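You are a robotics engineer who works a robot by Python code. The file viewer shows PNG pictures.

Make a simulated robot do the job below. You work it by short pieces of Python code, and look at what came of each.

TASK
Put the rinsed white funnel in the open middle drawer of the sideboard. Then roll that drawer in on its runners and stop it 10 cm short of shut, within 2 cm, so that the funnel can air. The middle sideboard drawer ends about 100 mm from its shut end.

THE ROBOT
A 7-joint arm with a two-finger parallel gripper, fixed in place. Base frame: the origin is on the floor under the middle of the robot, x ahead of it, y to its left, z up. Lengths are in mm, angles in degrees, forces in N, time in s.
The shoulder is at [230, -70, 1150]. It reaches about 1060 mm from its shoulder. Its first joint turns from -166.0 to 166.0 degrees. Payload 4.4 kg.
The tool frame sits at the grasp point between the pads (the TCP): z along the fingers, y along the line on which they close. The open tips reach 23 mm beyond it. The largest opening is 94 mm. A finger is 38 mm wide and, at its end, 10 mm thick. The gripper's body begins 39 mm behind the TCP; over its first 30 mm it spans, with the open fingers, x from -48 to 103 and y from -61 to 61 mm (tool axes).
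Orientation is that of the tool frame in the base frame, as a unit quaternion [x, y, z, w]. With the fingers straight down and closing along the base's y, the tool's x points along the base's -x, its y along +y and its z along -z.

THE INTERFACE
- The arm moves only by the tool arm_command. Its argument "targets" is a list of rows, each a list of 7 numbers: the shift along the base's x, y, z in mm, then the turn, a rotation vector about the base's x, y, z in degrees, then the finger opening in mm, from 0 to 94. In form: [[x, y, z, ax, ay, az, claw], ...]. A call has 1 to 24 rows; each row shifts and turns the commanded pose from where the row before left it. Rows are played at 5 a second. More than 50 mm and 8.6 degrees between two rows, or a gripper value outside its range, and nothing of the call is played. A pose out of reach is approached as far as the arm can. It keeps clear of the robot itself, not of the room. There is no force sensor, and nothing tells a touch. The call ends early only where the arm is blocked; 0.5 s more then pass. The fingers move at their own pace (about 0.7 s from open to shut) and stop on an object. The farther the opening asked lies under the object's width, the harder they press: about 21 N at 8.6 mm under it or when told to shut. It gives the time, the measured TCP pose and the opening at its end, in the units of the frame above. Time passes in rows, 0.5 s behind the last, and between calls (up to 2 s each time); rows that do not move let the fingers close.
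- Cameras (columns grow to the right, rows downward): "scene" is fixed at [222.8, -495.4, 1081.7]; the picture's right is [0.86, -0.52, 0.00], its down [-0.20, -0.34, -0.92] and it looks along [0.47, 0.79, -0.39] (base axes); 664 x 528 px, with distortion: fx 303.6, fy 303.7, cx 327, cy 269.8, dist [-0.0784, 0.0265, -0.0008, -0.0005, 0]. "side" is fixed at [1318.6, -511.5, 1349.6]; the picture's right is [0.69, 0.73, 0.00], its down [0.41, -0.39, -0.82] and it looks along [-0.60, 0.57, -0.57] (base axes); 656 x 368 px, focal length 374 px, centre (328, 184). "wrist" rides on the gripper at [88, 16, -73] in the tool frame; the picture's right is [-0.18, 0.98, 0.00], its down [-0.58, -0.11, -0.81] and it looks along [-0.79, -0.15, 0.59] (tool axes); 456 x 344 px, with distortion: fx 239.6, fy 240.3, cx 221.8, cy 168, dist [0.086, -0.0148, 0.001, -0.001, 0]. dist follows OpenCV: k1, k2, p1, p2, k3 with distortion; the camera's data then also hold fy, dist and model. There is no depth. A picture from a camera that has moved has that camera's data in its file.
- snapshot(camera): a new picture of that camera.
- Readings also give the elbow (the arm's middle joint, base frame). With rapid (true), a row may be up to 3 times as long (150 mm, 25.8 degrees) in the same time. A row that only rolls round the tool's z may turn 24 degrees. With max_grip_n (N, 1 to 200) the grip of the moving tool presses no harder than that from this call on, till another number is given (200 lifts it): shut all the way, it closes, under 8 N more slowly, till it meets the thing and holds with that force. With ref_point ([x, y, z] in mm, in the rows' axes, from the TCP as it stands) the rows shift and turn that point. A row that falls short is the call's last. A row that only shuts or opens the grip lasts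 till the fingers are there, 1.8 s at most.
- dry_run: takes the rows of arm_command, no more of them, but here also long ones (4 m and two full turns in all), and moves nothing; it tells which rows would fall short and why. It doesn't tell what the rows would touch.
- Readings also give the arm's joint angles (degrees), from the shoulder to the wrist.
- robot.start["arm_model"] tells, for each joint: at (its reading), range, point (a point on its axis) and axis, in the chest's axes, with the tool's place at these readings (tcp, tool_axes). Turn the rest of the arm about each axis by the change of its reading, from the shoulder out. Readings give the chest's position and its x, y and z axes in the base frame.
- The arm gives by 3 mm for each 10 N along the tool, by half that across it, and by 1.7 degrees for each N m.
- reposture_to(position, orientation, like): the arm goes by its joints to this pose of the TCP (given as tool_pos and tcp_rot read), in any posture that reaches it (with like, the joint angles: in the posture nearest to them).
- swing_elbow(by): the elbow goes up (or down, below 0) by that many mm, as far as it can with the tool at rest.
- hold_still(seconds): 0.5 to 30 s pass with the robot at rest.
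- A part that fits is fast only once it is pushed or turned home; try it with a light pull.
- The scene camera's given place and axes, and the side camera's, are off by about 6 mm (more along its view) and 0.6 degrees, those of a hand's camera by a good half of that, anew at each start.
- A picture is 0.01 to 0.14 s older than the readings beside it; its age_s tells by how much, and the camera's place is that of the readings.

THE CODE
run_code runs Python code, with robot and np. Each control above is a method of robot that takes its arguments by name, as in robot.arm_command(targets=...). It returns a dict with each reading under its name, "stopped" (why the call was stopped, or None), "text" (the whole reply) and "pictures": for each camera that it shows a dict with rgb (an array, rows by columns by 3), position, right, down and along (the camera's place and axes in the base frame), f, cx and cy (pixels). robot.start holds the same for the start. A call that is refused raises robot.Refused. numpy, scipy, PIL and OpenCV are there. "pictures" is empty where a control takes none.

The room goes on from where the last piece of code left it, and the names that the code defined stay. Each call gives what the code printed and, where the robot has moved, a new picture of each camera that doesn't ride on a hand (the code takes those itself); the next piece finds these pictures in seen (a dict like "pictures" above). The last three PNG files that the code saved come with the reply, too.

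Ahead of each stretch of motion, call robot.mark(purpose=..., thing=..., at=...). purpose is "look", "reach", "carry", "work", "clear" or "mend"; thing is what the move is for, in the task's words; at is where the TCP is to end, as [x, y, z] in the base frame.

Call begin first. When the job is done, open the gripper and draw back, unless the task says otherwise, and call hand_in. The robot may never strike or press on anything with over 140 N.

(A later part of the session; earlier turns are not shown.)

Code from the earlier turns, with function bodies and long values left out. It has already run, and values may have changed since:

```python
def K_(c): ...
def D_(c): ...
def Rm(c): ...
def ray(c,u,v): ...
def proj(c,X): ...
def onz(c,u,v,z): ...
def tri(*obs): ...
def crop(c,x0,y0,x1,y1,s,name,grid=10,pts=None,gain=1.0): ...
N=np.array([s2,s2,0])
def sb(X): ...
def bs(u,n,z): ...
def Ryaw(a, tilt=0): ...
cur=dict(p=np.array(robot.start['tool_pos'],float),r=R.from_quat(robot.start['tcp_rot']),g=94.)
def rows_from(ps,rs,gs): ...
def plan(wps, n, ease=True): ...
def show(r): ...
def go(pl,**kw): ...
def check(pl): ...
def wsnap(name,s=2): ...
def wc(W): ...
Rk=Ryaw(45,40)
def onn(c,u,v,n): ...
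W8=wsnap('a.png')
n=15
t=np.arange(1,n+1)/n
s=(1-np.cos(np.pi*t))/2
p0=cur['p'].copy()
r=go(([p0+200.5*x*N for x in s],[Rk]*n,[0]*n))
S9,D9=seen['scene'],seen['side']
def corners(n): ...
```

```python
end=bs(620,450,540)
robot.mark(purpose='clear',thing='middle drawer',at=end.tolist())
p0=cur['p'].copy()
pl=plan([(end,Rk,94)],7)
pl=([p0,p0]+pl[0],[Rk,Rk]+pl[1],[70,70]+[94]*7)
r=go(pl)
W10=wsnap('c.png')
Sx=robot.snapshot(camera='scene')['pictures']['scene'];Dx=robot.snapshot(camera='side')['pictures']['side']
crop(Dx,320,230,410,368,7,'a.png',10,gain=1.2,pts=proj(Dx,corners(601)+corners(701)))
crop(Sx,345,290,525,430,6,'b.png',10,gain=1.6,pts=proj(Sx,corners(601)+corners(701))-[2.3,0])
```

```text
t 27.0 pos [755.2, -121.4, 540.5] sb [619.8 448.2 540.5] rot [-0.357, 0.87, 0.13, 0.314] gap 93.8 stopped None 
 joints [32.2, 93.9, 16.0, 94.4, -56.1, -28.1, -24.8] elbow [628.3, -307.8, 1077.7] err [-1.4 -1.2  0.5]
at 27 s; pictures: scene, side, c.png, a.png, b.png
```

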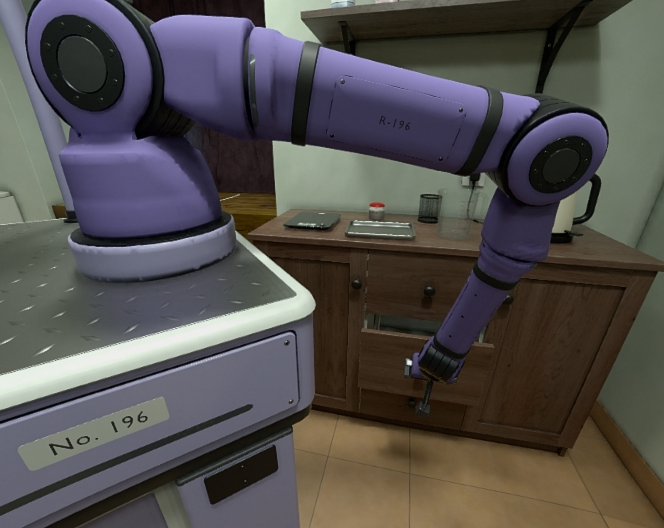

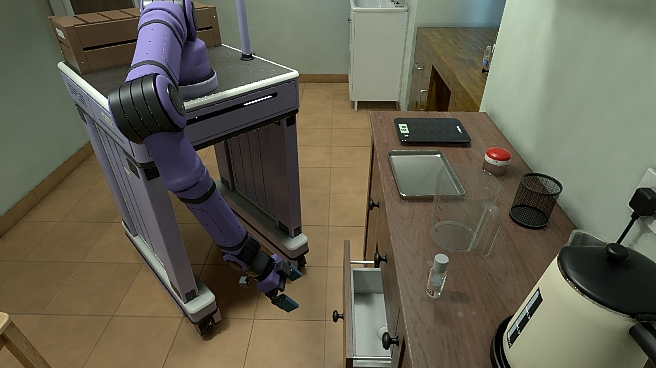

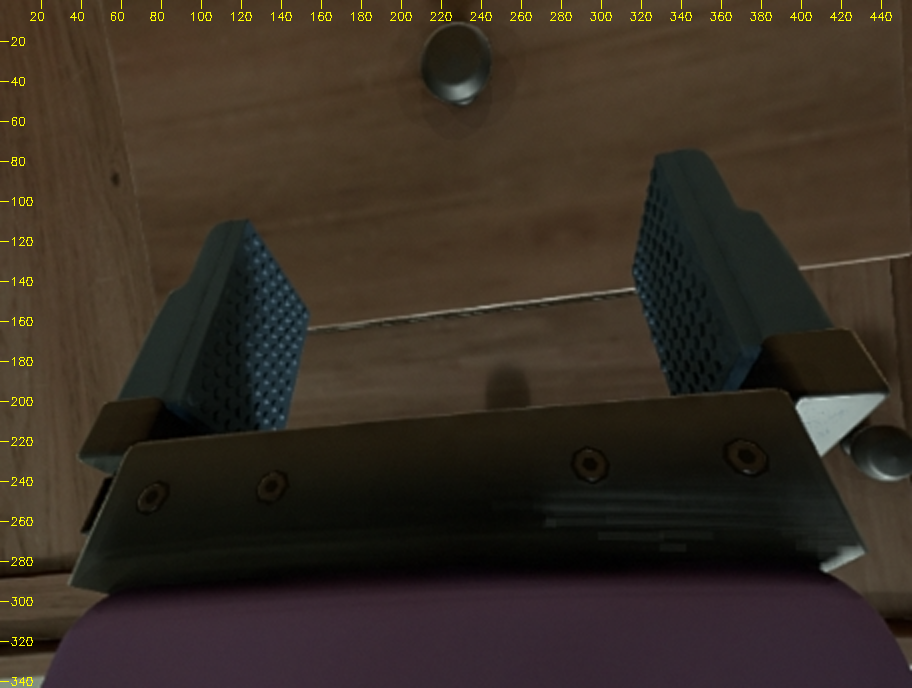

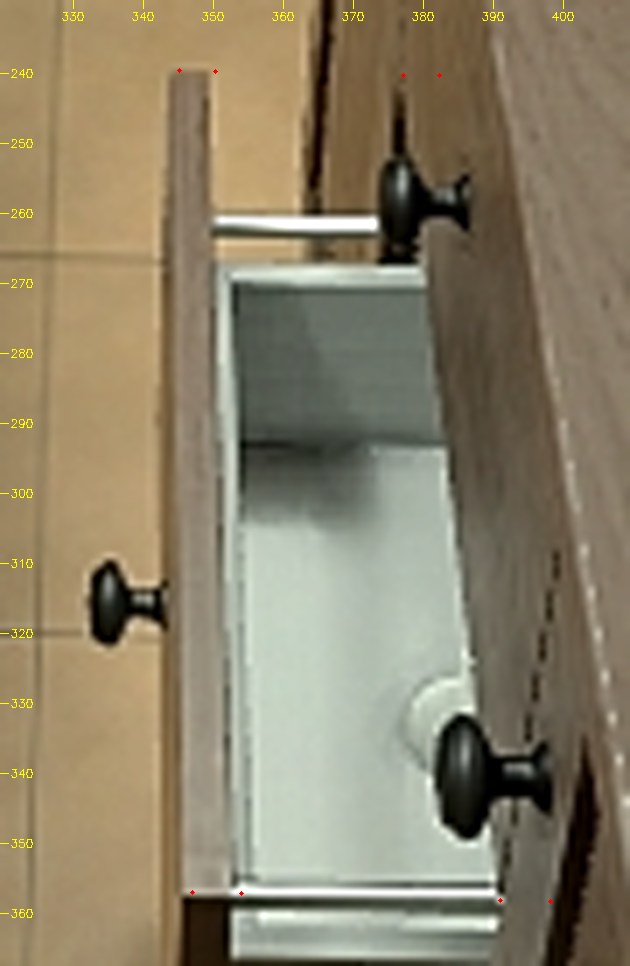

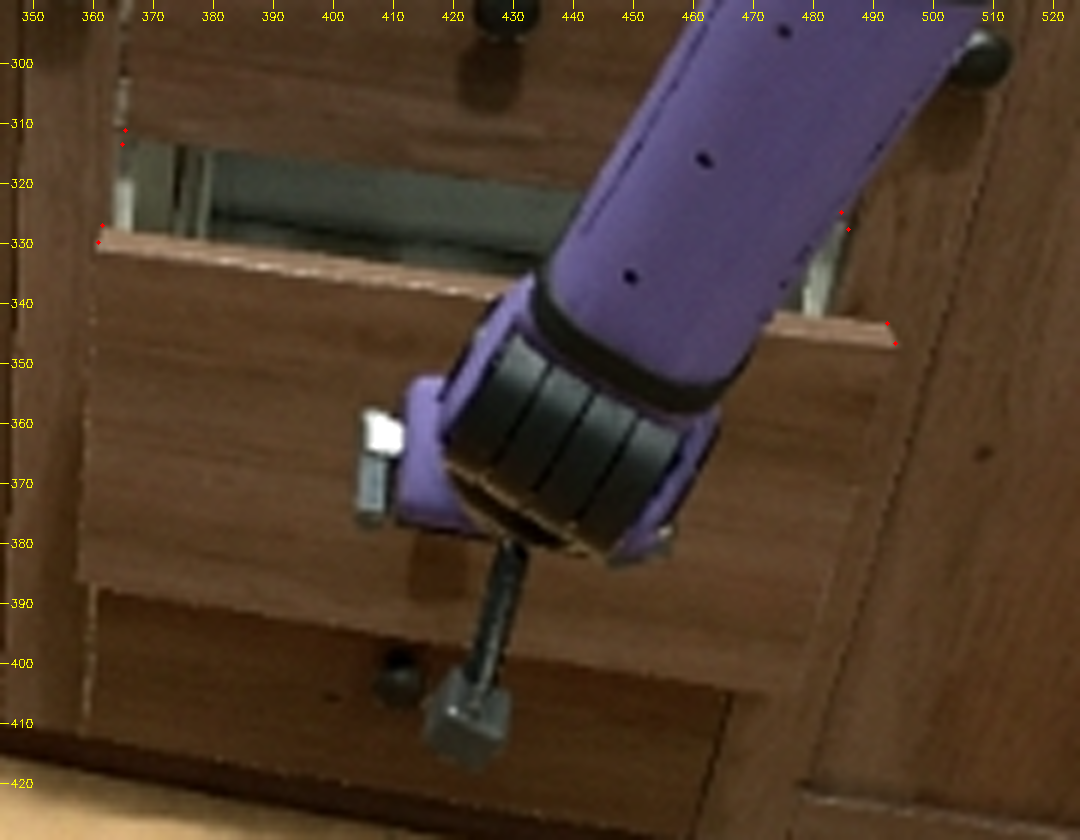

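```python
X,e=tri((Dx,335,315.7),(wc(W10),227.7,30.5));print(sb(X),e,'open',675.1-sb(X)[1])
print(proj(Dx,[bs(619,529+198,340+57),bs(619,529+198-25,342)]))
```

```text
[620.1 573.2 424.6] [1.5, 1.5] open 101.87664706712792
[[387.8 321.9]
 [377.8 333. ]]
at 27 s; pictures: none, as the robot has not moved
```

Request:
hand_in()

```text
Handed in.
```

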